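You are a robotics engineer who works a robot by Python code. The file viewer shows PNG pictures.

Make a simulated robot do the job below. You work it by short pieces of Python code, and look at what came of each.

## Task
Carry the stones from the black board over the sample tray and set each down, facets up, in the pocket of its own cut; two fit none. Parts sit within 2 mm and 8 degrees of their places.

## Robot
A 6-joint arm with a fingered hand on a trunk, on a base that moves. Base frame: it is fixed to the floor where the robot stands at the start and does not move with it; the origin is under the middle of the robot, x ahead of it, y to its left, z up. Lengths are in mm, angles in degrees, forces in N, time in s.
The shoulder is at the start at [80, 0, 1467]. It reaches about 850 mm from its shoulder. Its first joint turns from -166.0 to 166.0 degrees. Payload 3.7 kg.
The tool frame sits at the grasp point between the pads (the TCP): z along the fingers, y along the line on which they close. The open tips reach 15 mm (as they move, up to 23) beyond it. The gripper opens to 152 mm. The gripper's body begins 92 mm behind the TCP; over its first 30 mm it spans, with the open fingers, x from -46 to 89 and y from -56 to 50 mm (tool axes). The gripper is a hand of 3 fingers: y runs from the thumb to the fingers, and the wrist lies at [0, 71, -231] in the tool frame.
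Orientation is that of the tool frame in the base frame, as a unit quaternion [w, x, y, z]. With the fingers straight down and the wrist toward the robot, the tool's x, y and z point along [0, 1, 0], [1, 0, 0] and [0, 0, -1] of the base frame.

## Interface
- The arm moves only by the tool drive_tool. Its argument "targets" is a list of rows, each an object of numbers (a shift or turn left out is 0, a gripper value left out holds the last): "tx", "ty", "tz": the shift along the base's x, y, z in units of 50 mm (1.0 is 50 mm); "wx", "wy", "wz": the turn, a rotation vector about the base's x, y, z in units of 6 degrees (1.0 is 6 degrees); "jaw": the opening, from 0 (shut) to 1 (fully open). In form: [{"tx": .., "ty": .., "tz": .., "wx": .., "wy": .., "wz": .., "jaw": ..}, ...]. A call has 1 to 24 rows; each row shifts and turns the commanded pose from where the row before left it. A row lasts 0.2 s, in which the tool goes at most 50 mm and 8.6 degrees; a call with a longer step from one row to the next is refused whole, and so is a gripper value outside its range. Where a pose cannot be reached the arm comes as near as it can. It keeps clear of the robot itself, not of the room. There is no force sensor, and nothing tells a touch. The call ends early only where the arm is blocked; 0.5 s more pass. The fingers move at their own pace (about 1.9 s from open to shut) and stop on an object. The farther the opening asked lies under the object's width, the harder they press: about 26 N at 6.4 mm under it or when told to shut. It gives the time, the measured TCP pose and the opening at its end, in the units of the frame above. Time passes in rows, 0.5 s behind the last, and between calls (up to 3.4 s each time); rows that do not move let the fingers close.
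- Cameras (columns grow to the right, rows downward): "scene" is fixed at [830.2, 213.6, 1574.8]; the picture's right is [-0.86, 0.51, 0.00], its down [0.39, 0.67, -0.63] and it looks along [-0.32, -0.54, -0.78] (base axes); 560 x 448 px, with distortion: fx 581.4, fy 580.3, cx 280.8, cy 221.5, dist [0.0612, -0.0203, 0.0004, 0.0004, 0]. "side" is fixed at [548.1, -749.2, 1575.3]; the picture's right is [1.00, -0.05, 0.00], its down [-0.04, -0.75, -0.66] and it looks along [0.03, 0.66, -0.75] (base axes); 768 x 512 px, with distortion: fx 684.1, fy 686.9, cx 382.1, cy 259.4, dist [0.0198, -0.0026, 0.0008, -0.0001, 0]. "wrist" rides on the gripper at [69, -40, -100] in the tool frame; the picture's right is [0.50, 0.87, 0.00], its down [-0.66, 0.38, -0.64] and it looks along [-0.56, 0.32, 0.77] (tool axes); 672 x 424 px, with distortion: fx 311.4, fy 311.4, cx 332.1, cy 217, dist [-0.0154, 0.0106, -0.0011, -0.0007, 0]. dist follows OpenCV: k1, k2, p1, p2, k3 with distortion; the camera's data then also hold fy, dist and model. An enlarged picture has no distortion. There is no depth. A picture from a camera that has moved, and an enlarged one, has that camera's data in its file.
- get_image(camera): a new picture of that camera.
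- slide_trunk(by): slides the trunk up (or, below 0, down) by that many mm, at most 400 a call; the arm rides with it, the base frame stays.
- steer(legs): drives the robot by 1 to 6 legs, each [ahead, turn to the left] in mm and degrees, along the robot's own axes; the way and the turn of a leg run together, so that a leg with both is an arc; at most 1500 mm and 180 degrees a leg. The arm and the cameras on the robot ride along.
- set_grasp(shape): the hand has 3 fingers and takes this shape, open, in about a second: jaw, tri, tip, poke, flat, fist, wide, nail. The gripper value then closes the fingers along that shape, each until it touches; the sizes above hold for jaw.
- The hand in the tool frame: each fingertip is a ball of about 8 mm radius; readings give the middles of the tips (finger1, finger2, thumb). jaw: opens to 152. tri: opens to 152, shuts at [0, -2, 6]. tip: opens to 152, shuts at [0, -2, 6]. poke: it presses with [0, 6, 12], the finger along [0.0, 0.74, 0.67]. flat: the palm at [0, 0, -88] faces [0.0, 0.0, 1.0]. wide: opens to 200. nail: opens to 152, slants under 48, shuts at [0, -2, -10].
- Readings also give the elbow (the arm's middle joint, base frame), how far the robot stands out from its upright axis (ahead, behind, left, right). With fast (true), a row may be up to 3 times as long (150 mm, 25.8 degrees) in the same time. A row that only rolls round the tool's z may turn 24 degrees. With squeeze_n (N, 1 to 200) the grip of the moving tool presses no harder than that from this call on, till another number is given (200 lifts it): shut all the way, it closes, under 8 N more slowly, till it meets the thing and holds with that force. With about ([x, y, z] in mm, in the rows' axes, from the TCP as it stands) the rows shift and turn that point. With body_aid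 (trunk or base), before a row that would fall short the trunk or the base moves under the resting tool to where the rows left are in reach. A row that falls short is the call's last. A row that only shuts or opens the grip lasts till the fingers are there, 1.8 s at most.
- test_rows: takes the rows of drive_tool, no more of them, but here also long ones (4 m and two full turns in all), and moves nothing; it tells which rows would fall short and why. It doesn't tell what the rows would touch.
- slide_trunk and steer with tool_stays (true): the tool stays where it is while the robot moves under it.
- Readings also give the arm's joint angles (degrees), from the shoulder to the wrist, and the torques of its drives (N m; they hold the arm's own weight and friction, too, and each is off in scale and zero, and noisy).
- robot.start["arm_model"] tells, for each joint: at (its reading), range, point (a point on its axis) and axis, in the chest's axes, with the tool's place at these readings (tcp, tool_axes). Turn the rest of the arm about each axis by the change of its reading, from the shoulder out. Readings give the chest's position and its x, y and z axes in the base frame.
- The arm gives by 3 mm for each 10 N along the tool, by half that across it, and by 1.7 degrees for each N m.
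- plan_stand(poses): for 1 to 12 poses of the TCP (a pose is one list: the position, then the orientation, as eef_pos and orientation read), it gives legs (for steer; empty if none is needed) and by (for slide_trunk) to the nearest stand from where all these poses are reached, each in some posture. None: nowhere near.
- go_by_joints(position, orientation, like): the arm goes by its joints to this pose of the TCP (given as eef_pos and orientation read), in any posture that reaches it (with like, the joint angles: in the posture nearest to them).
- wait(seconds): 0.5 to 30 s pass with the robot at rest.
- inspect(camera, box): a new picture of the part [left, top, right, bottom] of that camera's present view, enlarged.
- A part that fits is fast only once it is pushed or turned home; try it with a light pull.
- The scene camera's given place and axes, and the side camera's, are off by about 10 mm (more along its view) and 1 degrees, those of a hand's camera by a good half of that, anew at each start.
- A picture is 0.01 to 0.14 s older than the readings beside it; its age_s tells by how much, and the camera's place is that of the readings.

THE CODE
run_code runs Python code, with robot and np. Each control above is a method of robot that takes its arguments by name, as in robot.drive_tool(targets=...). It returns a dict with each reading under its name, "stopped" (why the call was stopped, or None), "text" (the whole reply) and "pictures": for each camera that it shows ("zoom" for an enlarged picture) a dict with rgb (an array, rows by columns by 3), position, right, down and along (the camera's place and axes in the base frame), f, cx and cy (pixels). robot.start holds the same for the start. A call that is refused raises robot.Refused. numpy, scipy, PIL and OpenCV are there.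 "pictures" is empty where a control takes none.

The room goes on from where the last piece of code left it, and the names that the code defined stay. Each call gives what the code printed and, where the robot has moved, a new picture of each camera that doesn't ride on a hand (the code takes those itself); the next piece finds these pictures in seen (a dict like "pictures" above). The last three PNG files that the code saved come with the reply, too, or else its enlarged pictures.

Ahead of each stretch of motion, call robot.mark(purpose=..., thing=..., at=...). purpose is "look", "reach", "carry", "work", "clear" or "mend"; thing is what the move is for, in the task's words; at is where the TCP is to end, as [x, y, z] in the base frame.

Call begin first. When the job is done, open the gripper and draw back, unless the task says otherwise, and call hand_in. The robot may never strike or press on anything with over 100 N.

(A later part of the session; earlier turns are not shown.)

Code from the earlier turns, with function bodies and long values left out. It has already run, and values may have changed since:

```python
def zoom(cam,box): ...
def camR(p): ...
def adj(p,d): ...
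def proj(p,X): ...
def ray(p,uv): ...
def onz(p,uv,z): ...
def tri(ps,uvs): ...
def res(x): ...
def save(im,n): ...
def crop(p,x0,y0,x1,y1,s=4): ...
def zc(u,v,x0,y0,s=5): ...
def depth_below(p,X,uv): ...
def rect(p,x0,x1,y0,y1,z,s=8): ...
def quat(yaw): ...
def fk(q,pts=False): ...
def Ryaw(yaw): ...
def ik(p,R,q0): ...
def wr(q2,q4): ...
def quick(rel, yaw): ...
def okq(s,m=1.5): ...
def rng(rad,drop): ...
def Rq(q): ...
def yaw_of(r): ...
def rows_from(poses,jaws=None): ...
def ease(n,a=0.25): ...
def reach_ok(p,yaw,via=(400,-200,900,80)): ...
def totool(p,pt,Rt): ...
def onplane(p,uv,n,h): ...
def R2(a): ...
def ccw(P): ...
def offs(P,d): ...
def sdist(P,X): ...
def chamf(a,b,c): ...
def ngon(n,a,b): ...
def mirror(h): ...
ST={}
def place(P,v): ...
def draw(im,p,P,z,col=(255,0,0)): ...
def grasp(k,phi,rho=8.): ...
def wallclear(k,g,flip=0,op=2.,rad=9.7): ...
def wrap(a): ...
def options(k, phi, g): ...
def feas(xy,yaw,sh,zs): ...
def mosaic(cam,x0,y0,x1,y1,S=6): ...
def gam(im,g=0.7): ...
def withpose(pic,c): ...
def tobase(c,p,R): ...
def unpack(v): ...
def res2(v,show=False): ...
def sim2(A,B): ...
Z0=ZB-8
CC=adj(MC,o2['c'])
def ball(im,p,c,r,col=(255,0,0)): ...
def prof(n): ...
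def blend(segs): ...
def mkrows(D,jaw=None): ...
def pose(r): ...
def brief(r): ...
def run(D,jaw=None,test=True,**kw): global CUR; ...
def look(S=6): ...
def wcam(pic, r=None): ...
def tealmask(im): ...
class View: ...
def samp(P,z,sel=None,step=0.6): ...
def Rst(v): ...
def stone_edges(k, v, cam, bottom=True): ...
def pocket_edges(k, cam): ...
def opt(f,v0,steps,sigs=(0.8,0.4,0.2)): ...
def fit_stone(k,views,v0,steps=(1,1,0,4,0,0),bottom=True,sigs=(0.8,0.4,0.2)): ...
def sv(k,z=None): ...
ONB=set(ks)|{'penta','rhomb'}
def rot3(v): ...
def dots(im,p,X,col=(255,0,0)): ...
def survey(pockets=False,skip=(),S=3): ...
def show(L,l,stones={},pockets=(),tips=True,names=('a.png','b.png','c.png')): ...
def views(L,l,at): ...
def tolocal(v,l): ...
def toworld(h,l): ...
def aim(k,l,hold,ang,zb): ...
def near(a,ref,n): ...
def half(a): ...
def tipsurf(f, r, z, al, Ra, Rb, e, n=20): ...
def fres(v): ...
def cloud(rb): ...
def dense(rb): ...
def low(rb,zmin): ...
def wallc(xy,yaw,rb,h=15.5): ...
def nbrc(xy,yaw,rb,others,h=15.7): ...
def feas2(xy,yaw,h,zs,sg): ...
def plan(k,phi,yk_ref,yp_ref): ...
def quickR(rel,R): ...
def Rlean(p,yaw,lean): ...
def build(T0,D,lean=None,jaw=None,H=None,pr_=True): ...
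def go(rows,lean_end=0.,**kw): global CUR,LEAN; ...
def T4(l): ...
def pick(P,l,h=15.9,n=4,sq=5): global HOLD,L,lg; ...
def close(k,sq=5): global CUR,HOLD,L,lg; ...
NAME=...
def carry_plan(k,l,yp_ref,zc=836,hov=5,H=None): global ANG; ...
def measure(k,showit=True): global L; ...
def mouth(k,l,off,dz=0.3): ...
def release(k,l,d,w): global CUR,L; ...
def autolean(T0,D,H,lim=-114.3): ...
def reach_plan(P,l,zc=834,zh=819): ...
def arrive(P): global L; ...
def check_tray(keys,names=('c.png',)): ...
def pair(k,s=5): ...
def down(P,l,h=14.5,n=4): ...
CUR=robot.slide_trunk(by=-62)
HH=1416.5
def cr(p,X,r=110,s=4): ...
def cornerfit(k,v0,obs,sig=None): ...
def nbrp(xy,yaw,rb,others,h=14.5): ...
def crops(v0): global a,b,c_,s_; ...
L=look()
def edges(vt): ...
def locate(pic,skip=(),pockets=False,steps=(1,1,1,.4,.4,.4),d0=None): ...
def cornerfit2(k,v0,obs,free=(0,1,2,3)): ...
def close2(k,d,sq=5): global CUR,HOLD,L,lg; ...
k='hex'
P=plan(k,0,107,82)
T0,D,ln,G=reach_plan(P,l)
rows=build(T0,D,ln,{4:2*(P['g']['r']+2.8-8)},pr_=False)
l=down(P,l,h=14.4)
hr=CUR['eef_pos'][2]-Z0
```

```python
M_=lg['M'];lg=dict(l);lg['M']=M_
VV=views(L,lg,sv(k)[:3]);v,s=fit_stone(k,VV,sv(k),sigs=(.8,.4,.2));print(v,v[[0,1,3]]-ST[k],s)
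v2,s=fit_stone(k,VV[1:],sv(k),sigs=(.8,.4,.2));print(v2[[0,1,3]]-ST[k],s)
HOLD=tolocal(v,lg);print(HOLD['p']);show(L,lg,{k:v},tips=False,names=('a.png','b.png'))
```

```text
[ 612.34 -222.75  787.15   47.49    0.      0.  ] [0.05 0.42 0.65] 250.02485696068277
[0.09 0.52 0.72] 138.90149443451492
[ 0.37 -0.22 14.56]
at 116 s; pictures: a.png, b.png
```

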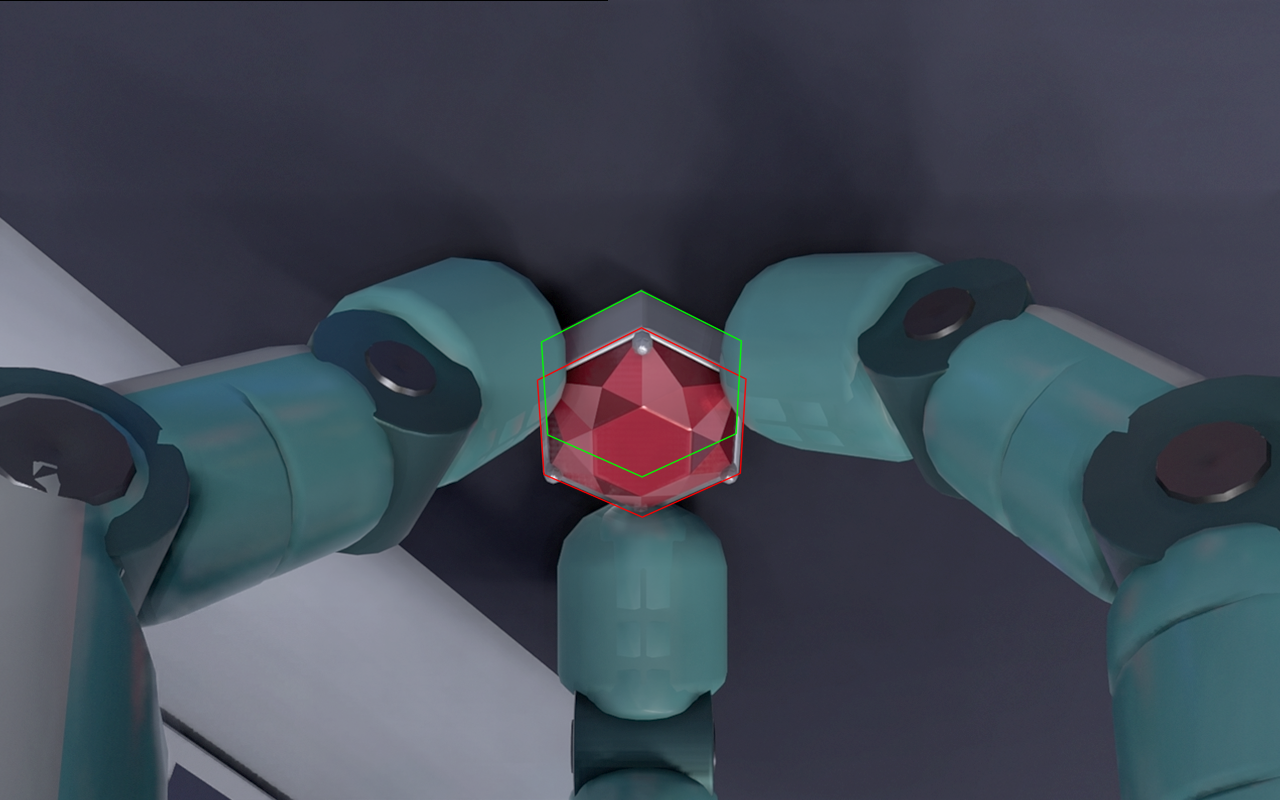

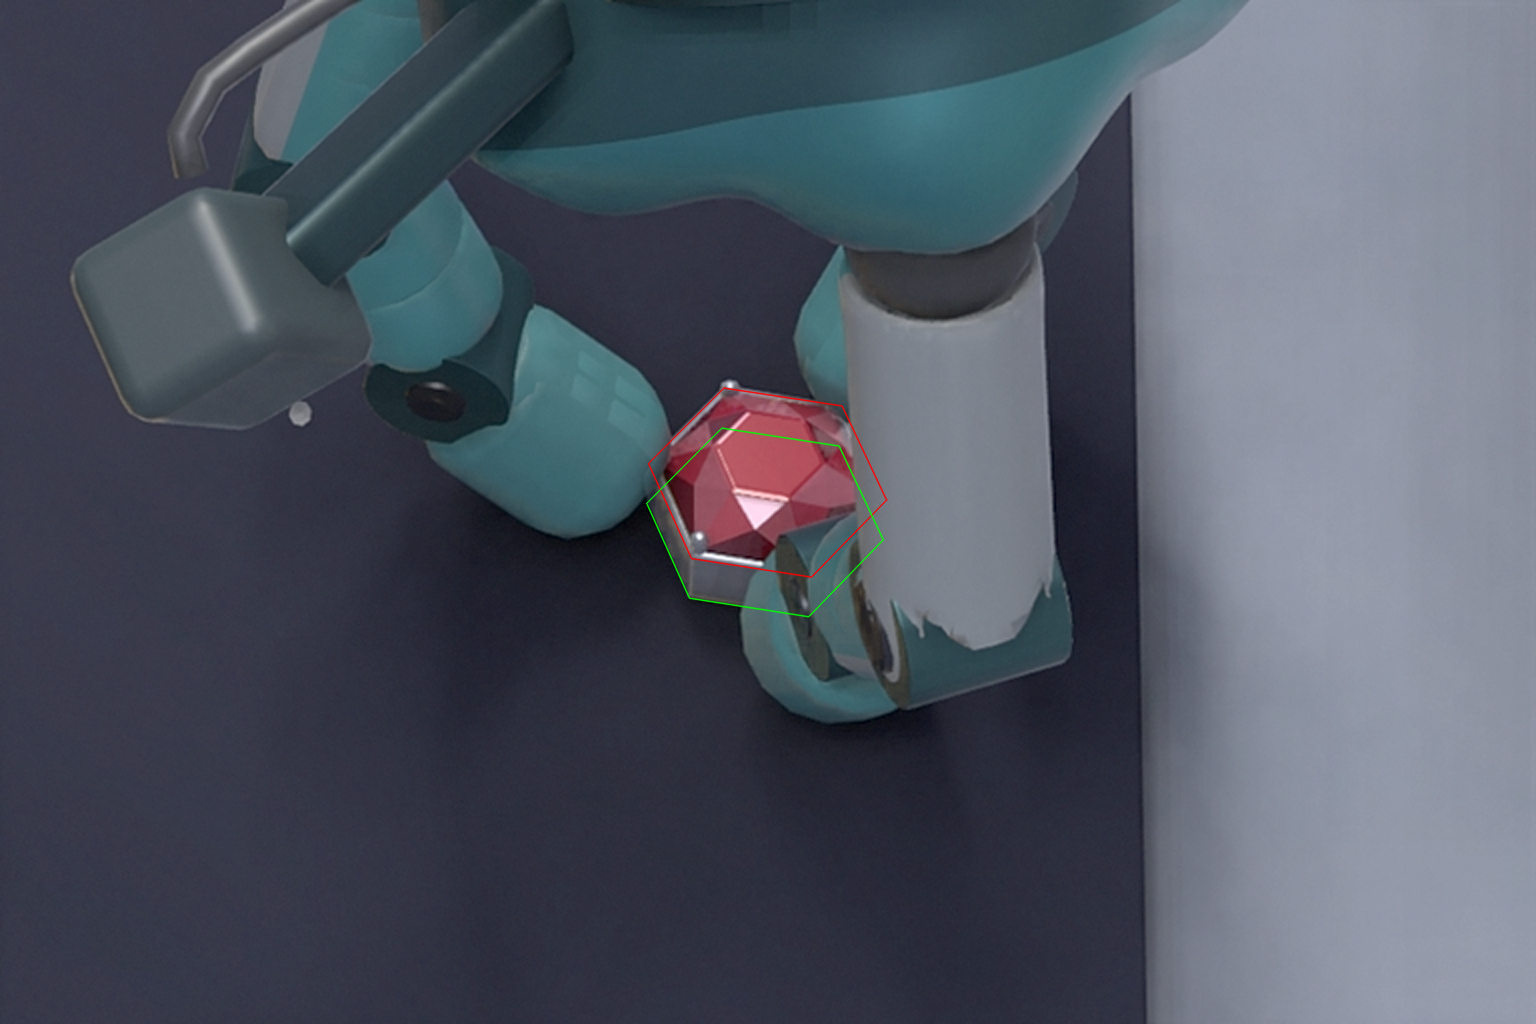

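```python
T0,D,ln,G=carry_plan(k,lg,82); rows=build(T0,D,ln,pr_=False); Q=T0+np.cumsum(D,0);print(Q.round(0)); assert ln.max()<0.1
ONB.discard(k); robot.mark(purpose='carry',thing=NAME[k],at=[float(G[0]),float(G[1]),812.]); go(rows,ln[-1]); l,v0,v,vw=measure(k)
```

```text
goal [ 817.97 -128.68  817.21   81.72] wall [ 1.92  2.41 39.39] lean max 0.0 end 0.0 15
q6 min -87.2 q7 84..140 q2 min -8.8 slack min 40.9
[[ 613. -222.  805.  107.]
 [ 613. -222.  814.  107.]
 [ 621. -219.  824.  106.]
 [ 640. -210.  833.  104.]
 [ 665. -198.  836.  100.]
 [ 690. -187.  836.   97.]
 [ 715. -176.  836.   94.]
 [ 740. -164.  836.   91.]
 [ 765. -153.  836.   88.]
 [ 790. -141.  836.   85.]
 [ 810. -132.  836.   83.]
 [ 818. -129.  833.   82.]
 [ 818. -129.  827.   82.]
 [ 818. -129.  820.   82.]
 [ 818. -129.  817.   82.]]
t 119.6 pose [ 818.1 -128.6  818.7   81.4] tilt [ 0.33 -0.14] grip 23.3 [[17.2, 9.2, 6.2], [-16.7, 10.7, 6.1], [0.0, -19.0, 6.2]] chest [322.6, 0.8, 1416.2] q [8.1, 24.8, 0.0, 56.9, -40.3, -83.8, -84.1] stopped None
locate: tcp [ 818.45 -129.81  818.28] yaw 81.44 tilt [ 0.26 -0.11] corr [-0.54  0.02  0.33 -0.05  0.12 -0.07] n 1736 q 0.65
off pocket: by hold [ 0.52 -1.11  6.07 -0.28] by 3 cams [ 0.69 -1.34  4.75 -2.96] wrist [-0.04 -1.53  6.07 -1.89] tilt [ 0.08 -0.16]
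at 120 s; pictures: scene, side, a.png, b.png, c.png
```

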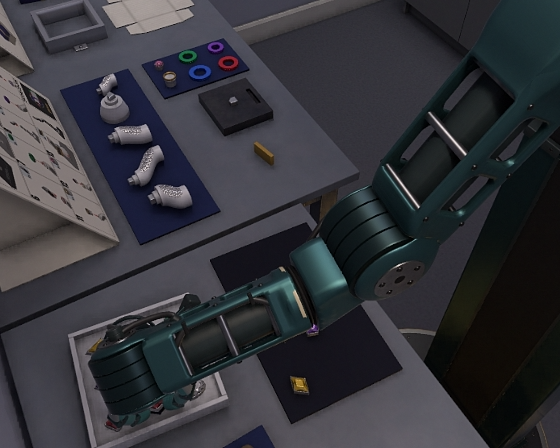

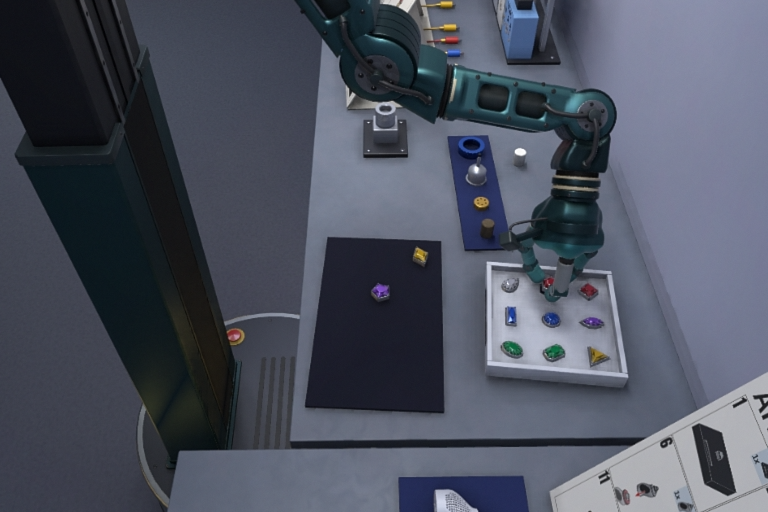

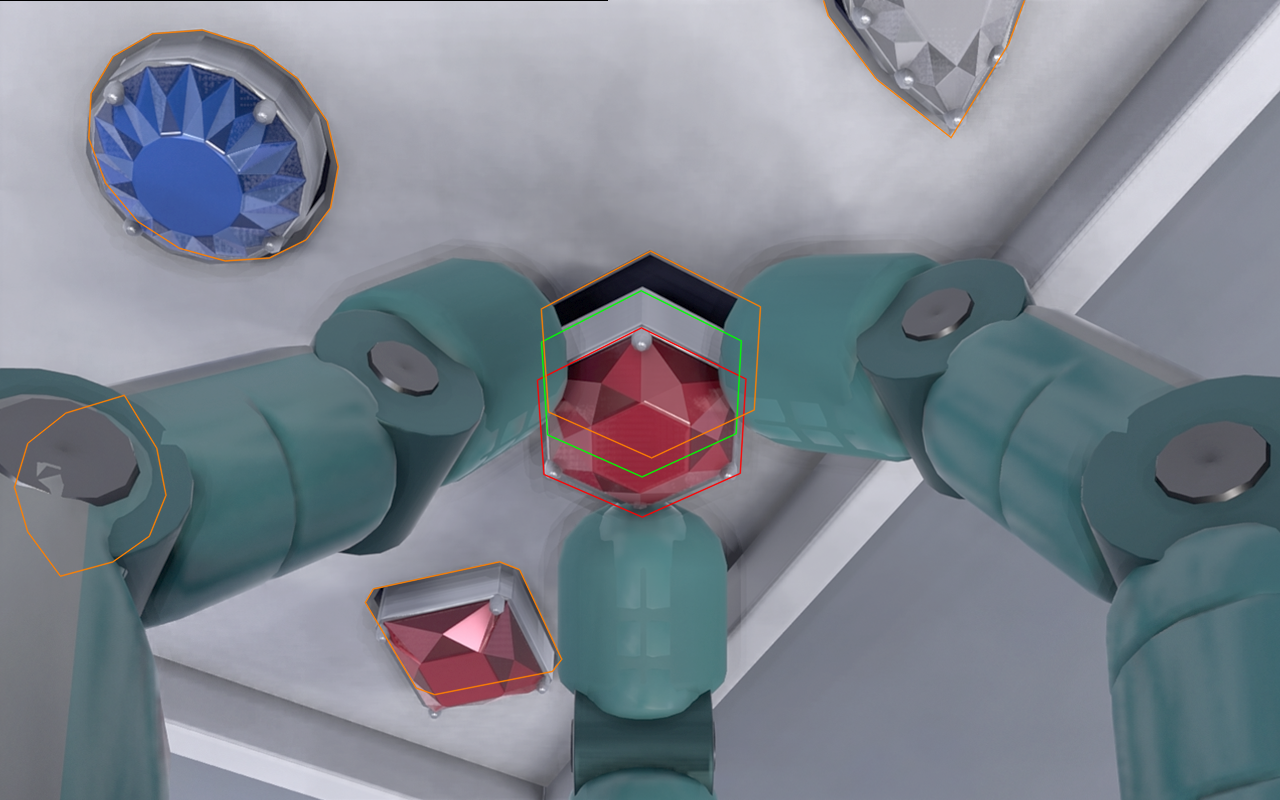

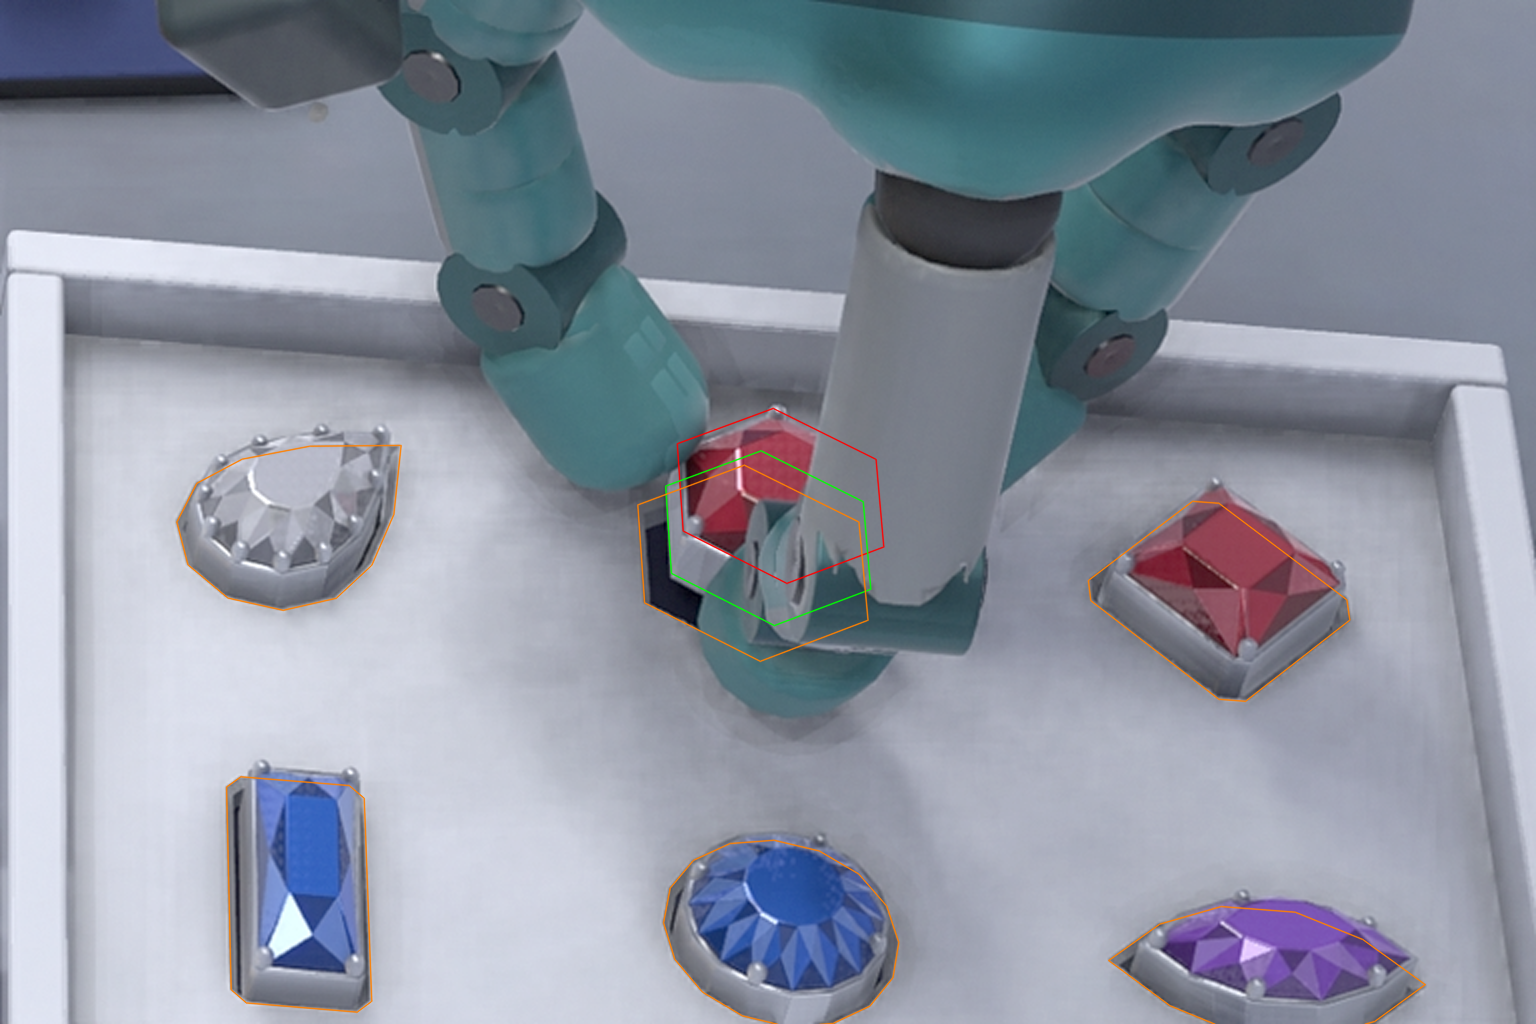

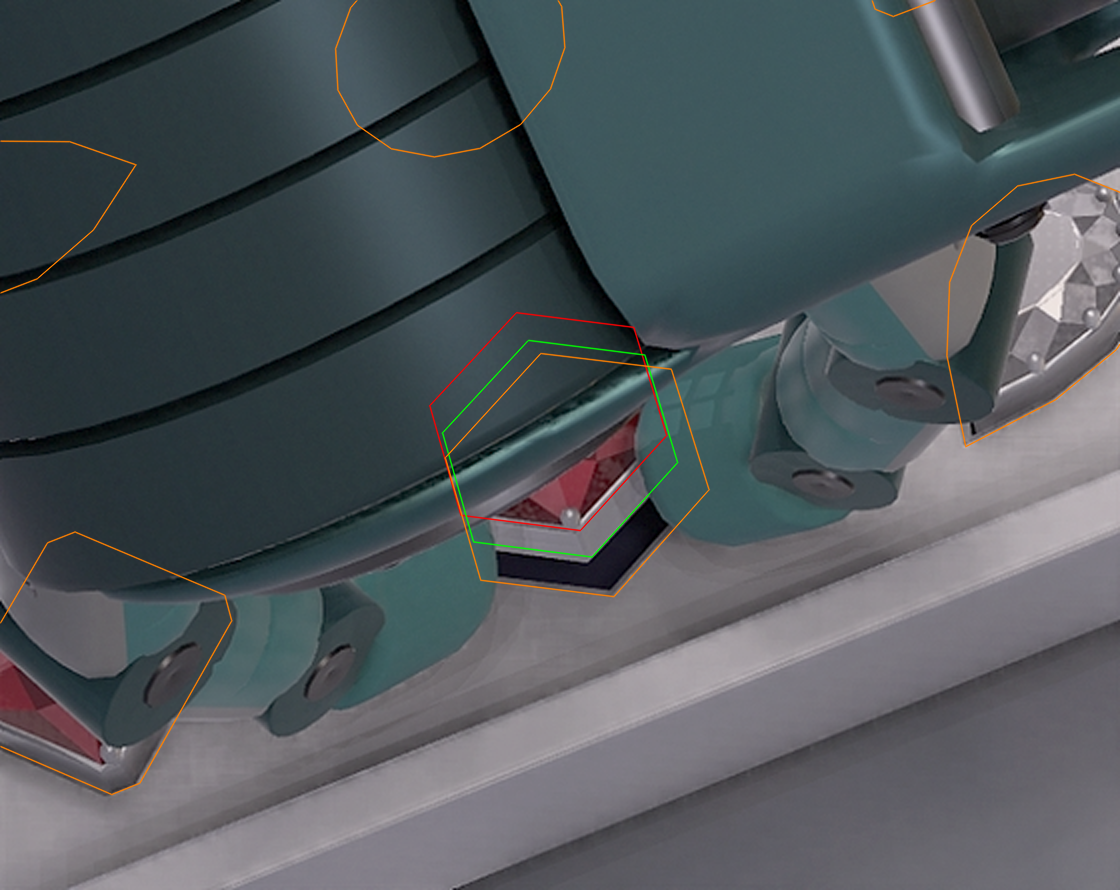

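```python
l,v0,v,vw=mouth(k,l,[0.5,-0.9,5.3,-0.7],dz=0.7)
```

```text
move [-0.5  0.9 -4.6  0.7]
q6 min -83.4 q7 84..84 q2 min 25.1 slack min 39.0
t 120.5 pose [ 817.5  -128.3   812.7    82.09] tilt [ 0.34 -0.02] grip 23.3 [[17.2, 9.2, 6.2], [-16.7, 10.7, 6.1], [0.0, -19.0, 6.2]] chest [322.5, 0.8, 1416.2] q [8.0, 24.8, 0.0, 55.6, -40.4, -82.6, -83.5] stopped None
locate: tcp [ 817.49 -128.75  812.55] yaw 81.93 tilt [ 0.2  -0.18] corr [ 0.27 -0.18  0.85 -0.24  0.16 -0.08] n 1797 q 0.64
off pocket: by hold [-0.46 -0.06  0.34  0.22] by 3 cams [-0.29 -0.22 -1.02 -1.28] wrist [-0.9  -0.46  0.34 -0.7 ] tilt [ 0.01 -0.1 ]
moved [-0.97  1.07 -5.74  0.5 ]
at 121 s; pictures: scene, side, a.png, b.png, c.png
```

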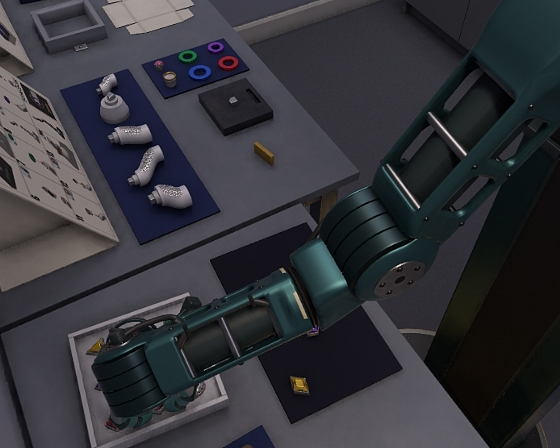

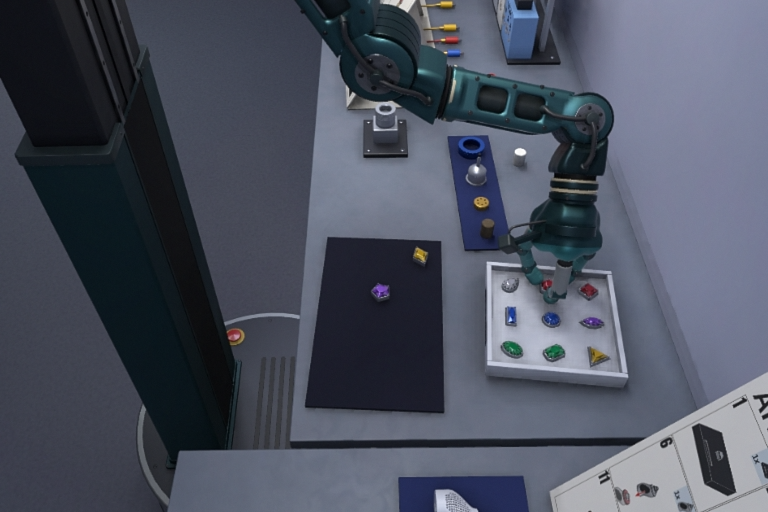

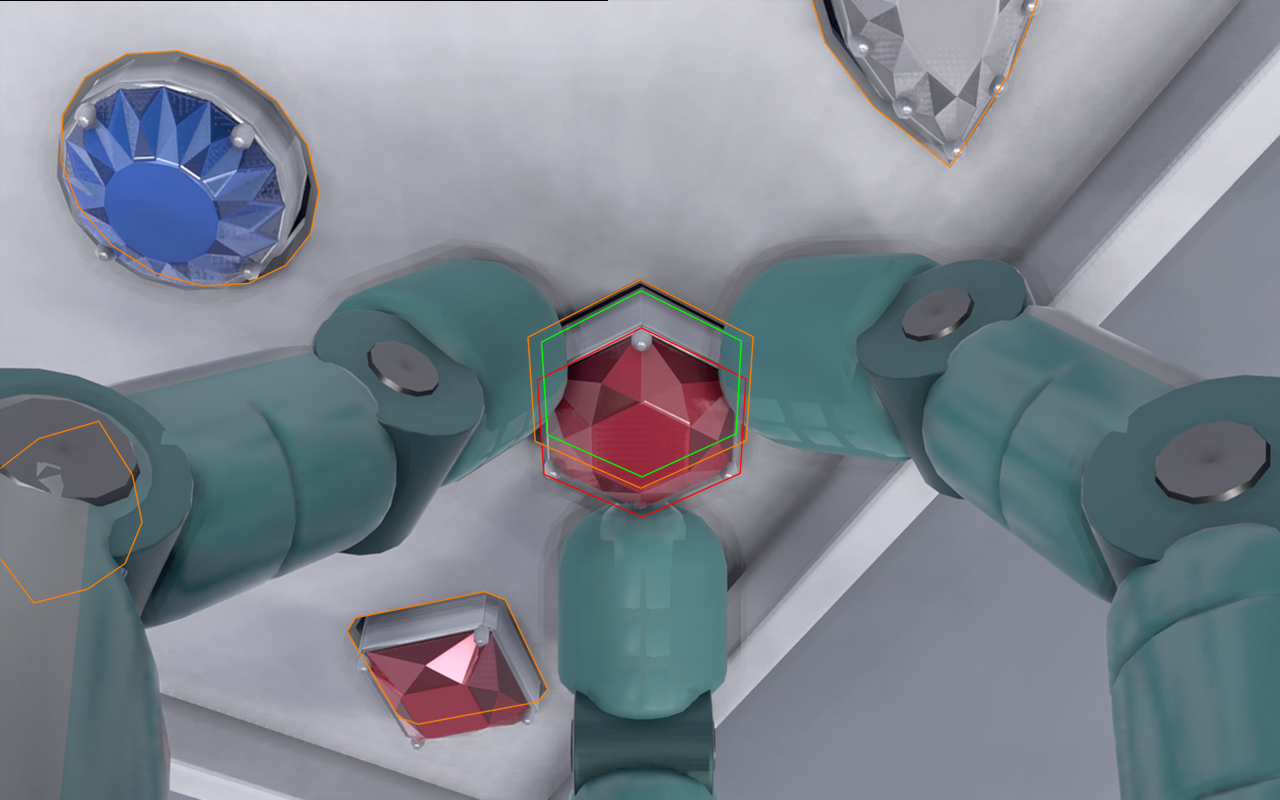

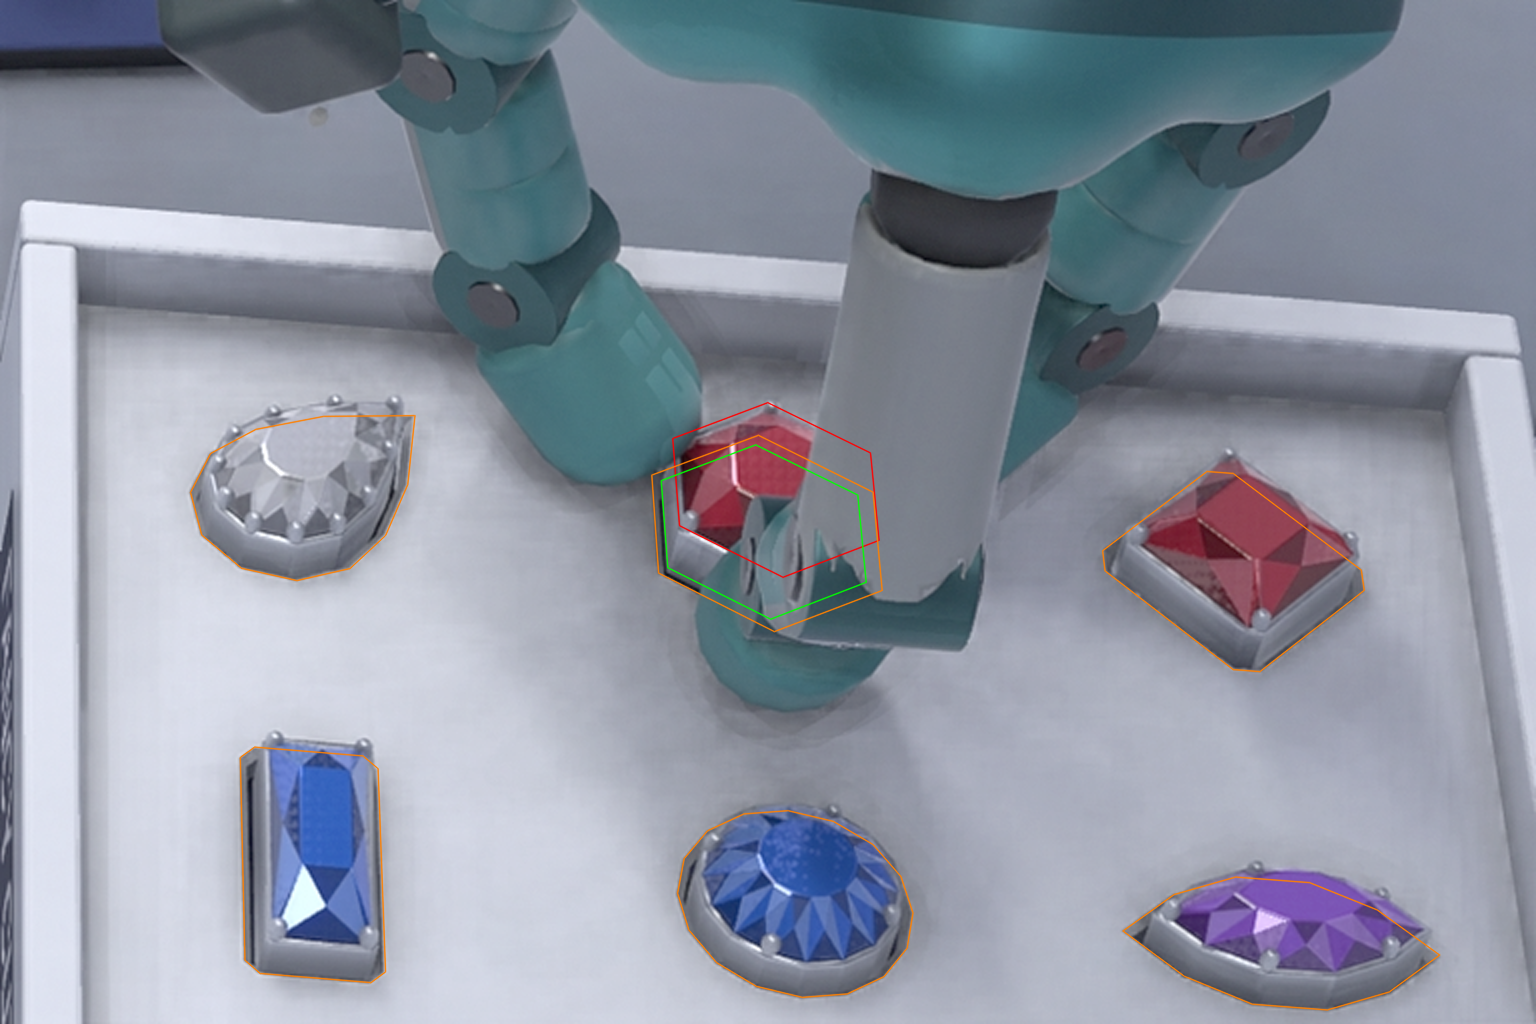

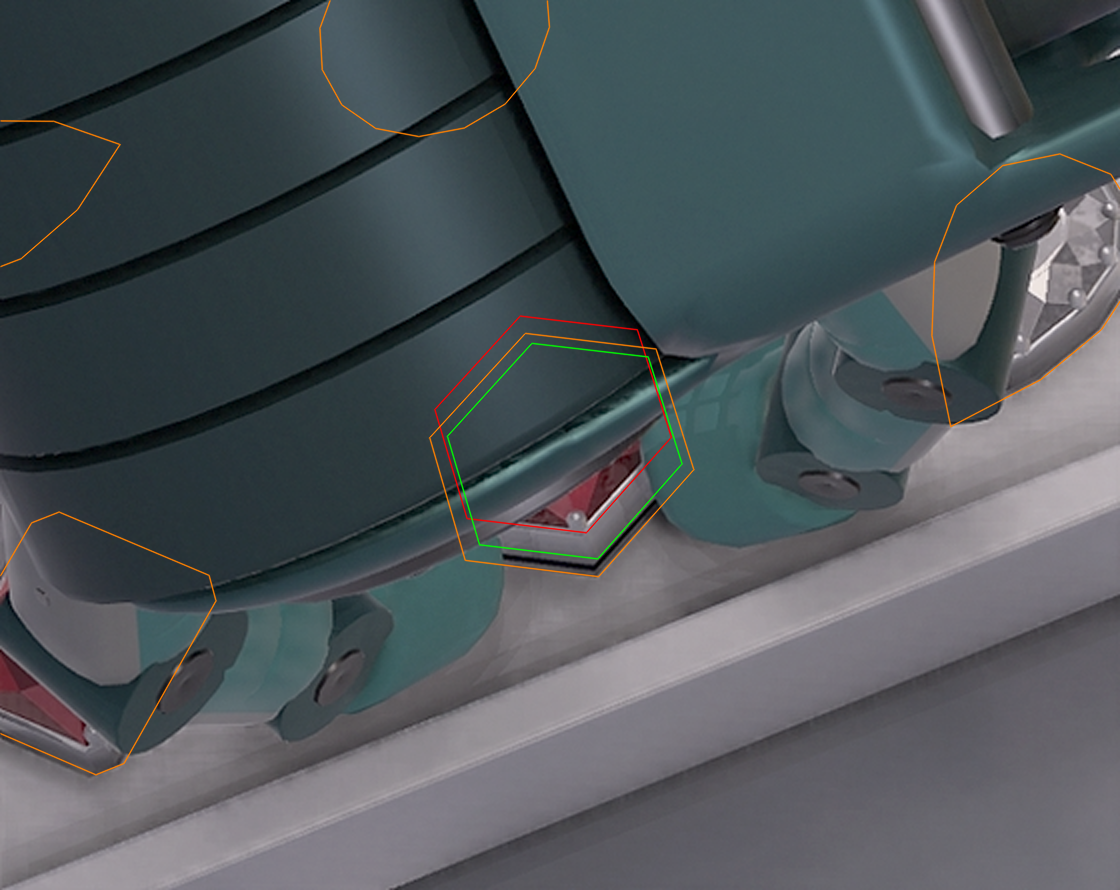

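```python
l=release(k,l,[0.15,0.05,-0.3,0.3],31.0)
```

```text
t 122.3 pose [ 817.5  -128.4   812.5    82.43] tilt [ 0.34 -0.02] grip 30.6 [[21.0, 12.3, 5.0], [-19.6, 11.4, 5.9], [0.0, -23.0, 6.2]] chest [322.5, 0.7, 1416.2] q [8.0, 24.7, 0.0, 55.8, -40.4, -82.3, -84.0] stopped None
locate: tcp [ 817.46 -128.89  812.6 ] yaw 82.43 tilt [ 0.11 -0.06] corr [-1.01  0.47  0.27  0.04  0.19 -0.04] n 1829 q 0.64
stone off seat [ 0.26 -0.23 -0.29 -0.28 -0.07  1.75] 182.60692605913843 hand moved [-0.03 -0.14  0.05  0.5 ]
at 122 s; pictures: scene, side, a.png, b.png, c.png
```

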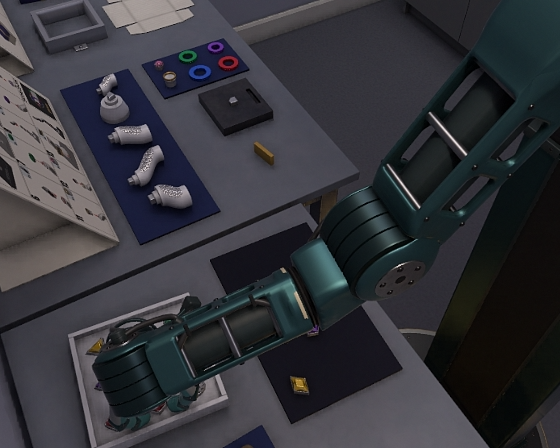

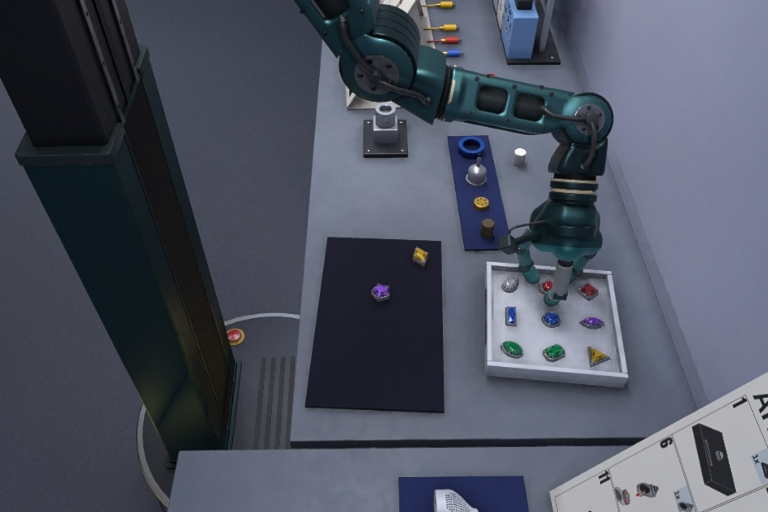

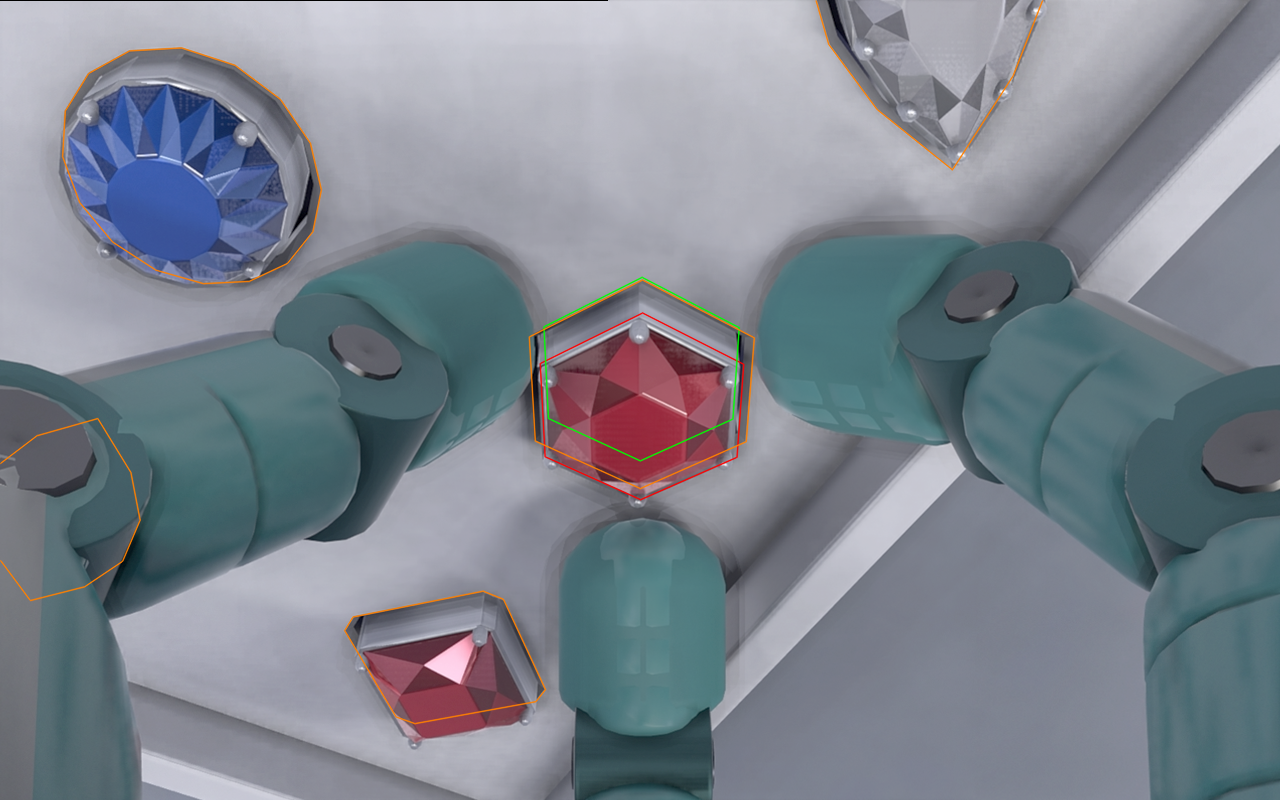

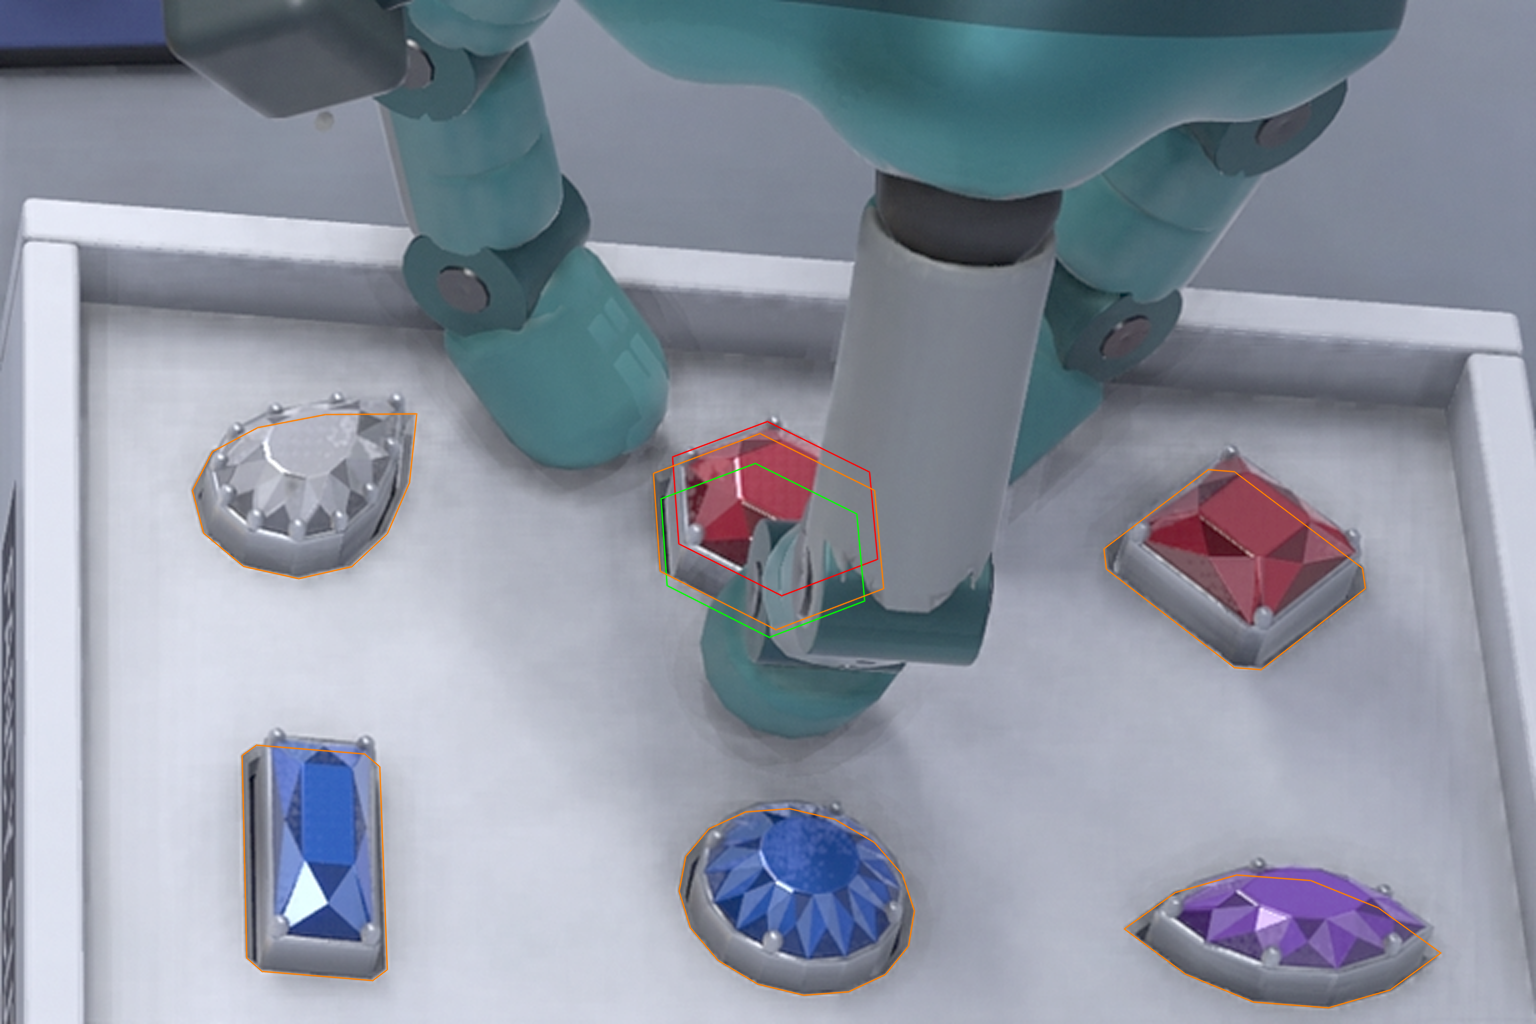

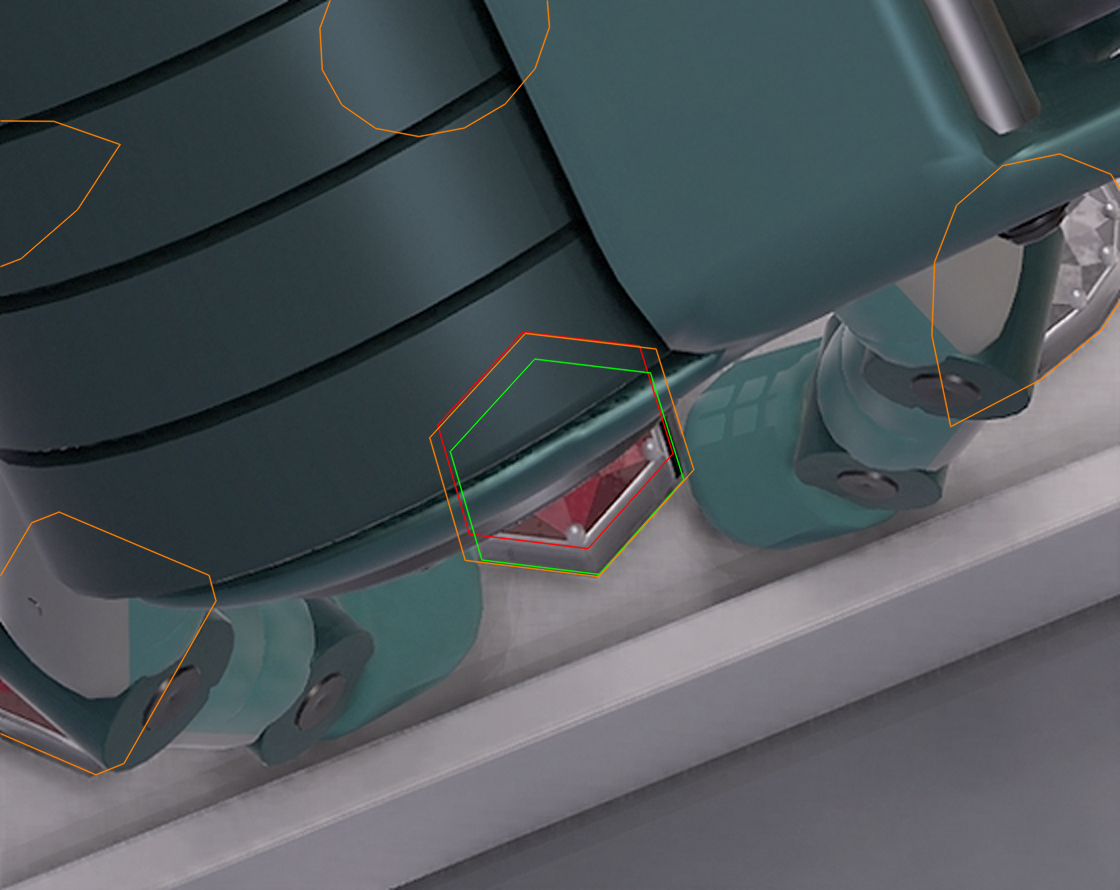

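```python
T0=T4(l);G=np.array([630.,-170.,900.,T0[3]]);d=G-T0
D=blend([(0,8,[0,0,d[2],0]),(2,8,d*[1,1,0,0])]);ln=autolean(T0,D,HH);print((T0+np.cumsum(D,0)).round(0),ln)
rows=build(T0,D,ln,{4:152},pr_=False)
robot.mark(purpose='clear',thing='sample tray',at=[630.,-170.,900.]); go(rows,ln[-1])
check_tray(['round','oval','square','emer','marq','tri','hex','bag'])
```

```text
[[ 817. -129.  817.   82.]
 [ 817. -129.  828.   82.]
 [ 808. -131.  842.   82.]
 [ 784. -136.  856.   82.]
 [ 754. -143.  870.   82.]
 [ 724. -149.  884.   82.]
 [ 694. -156.  895.   82.]
 [ 663. -163.  900.   82.]
 [ 640. -168.  900.   82.]
 [ 630. -170.  900.   82.]] [0. 0. 0. 0. 0. 0. 0. 0. 0. 0.]
q6 min -98.6 q7 85..114 q2 min -6.0 slack min 41.9
t 124.8 pose [ 630.7  -168.8   899.5    82.55] tilt [0.35 0.09] grip 151.2 [[73.6, 42.0, 6.0], [-73.3, 41.6, 6.6], [0.2, -85.6, 5.9]] chest [322.4, 0.8, 1416.2] q [22.9, -6.2, 0.0, 116.4, -38.4, -95.8, -114.2] stopped None
round off seat [-0.12 -0.49  0.16  0.48  0.21 -0.04] 176
oval off seat [ 0.6   0.4  -0.23 -1.19  2.11 -0.56] 183
square off seat [-0.06 -0.01  0.71 -0.02 -0.65 -0.42] 167
emer off seat [-0.06  0.23  0.25  1.5  -0.18  0.81] 189
marq off seat [ 0.2  -0.12  0.04  1.93  0.65  0.97] 140
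tri off seat [-0.05 -0.59 -0.34  0.65 -0.47 -0.36] 157
hex off seat [ 0.54 -0.25  0.25  0.41 -0.04  0.49] 213
bag off seat [ 1.07 -0.59  0.3  -0.54 -0.98 -4.47] 280
at 125 s; pictures: scene, side, c.png
```

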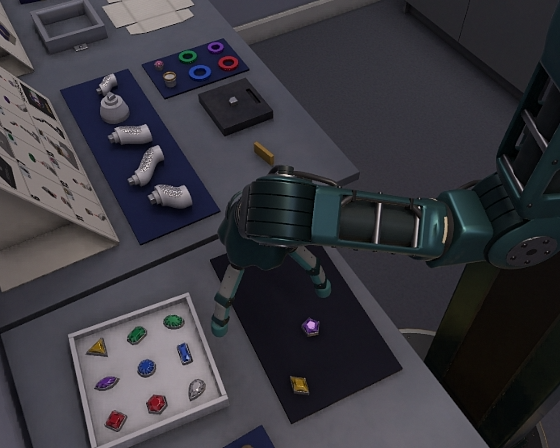

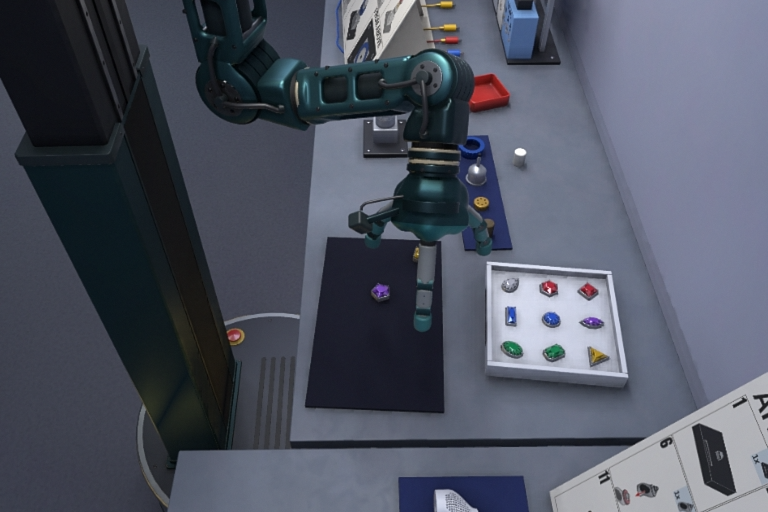

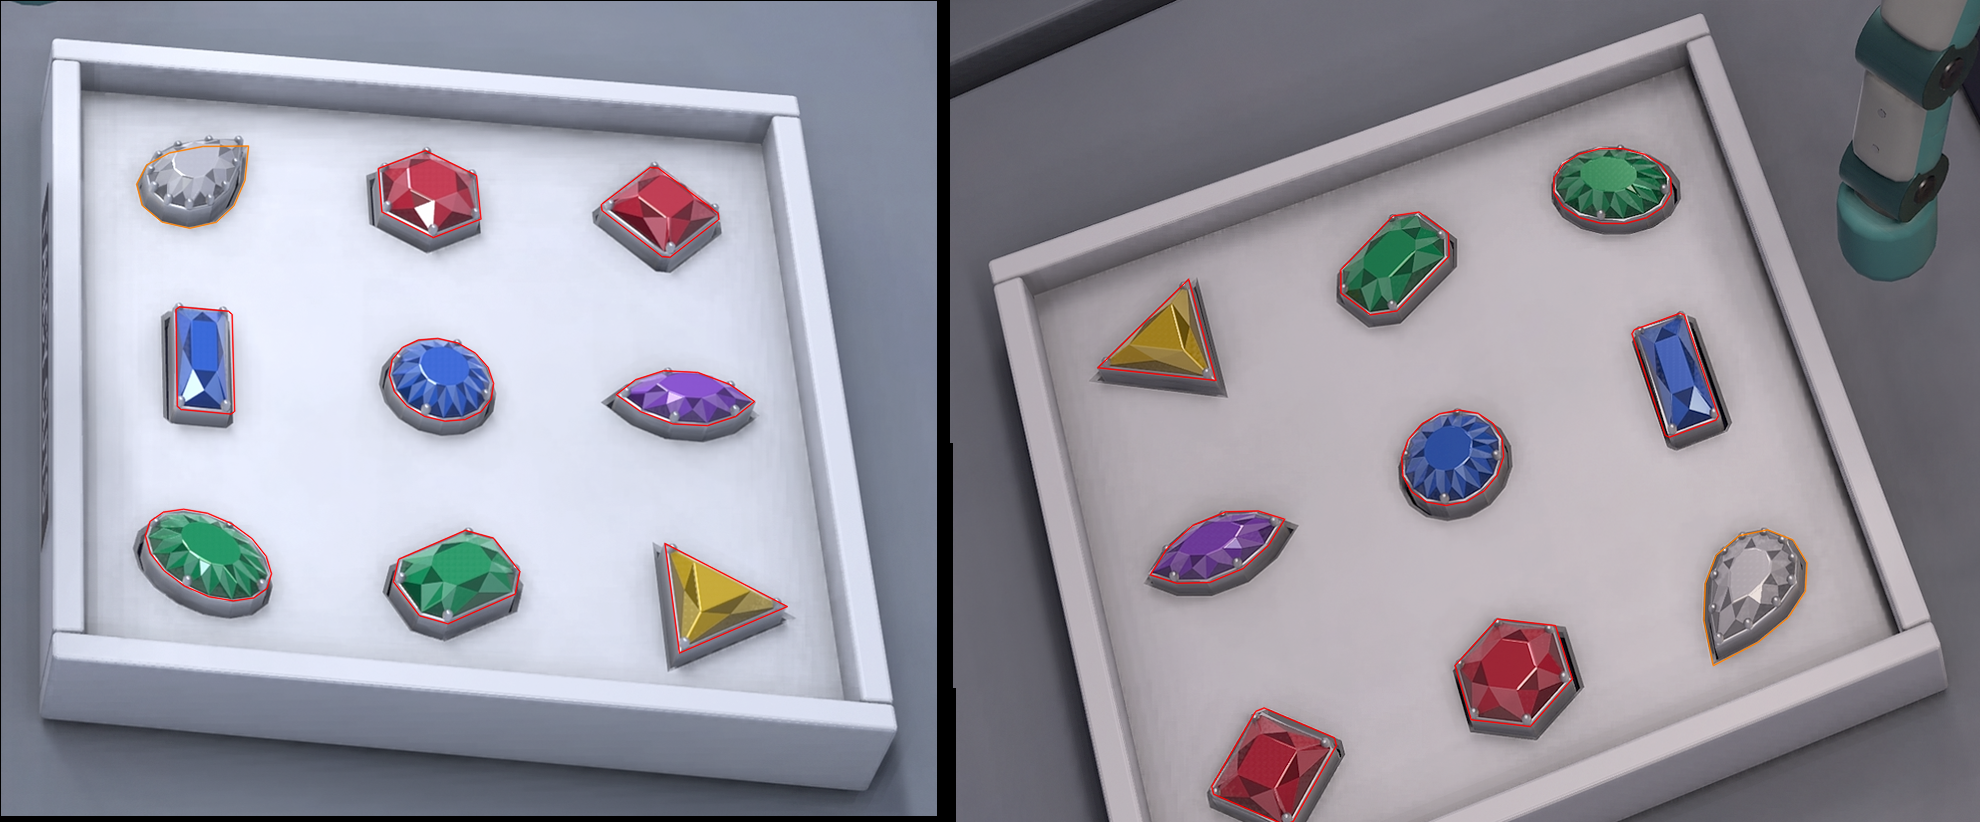

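```python
pb=pair('bag');save(np.hstack([gam(p['rgb'],.8) for p in pb]),'a.png')
ps=pair('square');save(np.hstack([gam(p['rgb'],.8) for p in ps]),'b.png')
mc=withpose(mosaic('scene',270,300,340,410),CC)
for j in ('penta','rhomb'):
    v,s=fit_stone(j,[View(mc,sv(j)[:3])],sv(j));print(j,v[[0,1,3]]-ST[j],s)
```

```text
penta [0.16 0.04 0.16] 159.3834272403398
rhomb [ 0.15 -0.03  0.  ] 168.80938904966817
at 125 s; pictures: a.png, b.png
```

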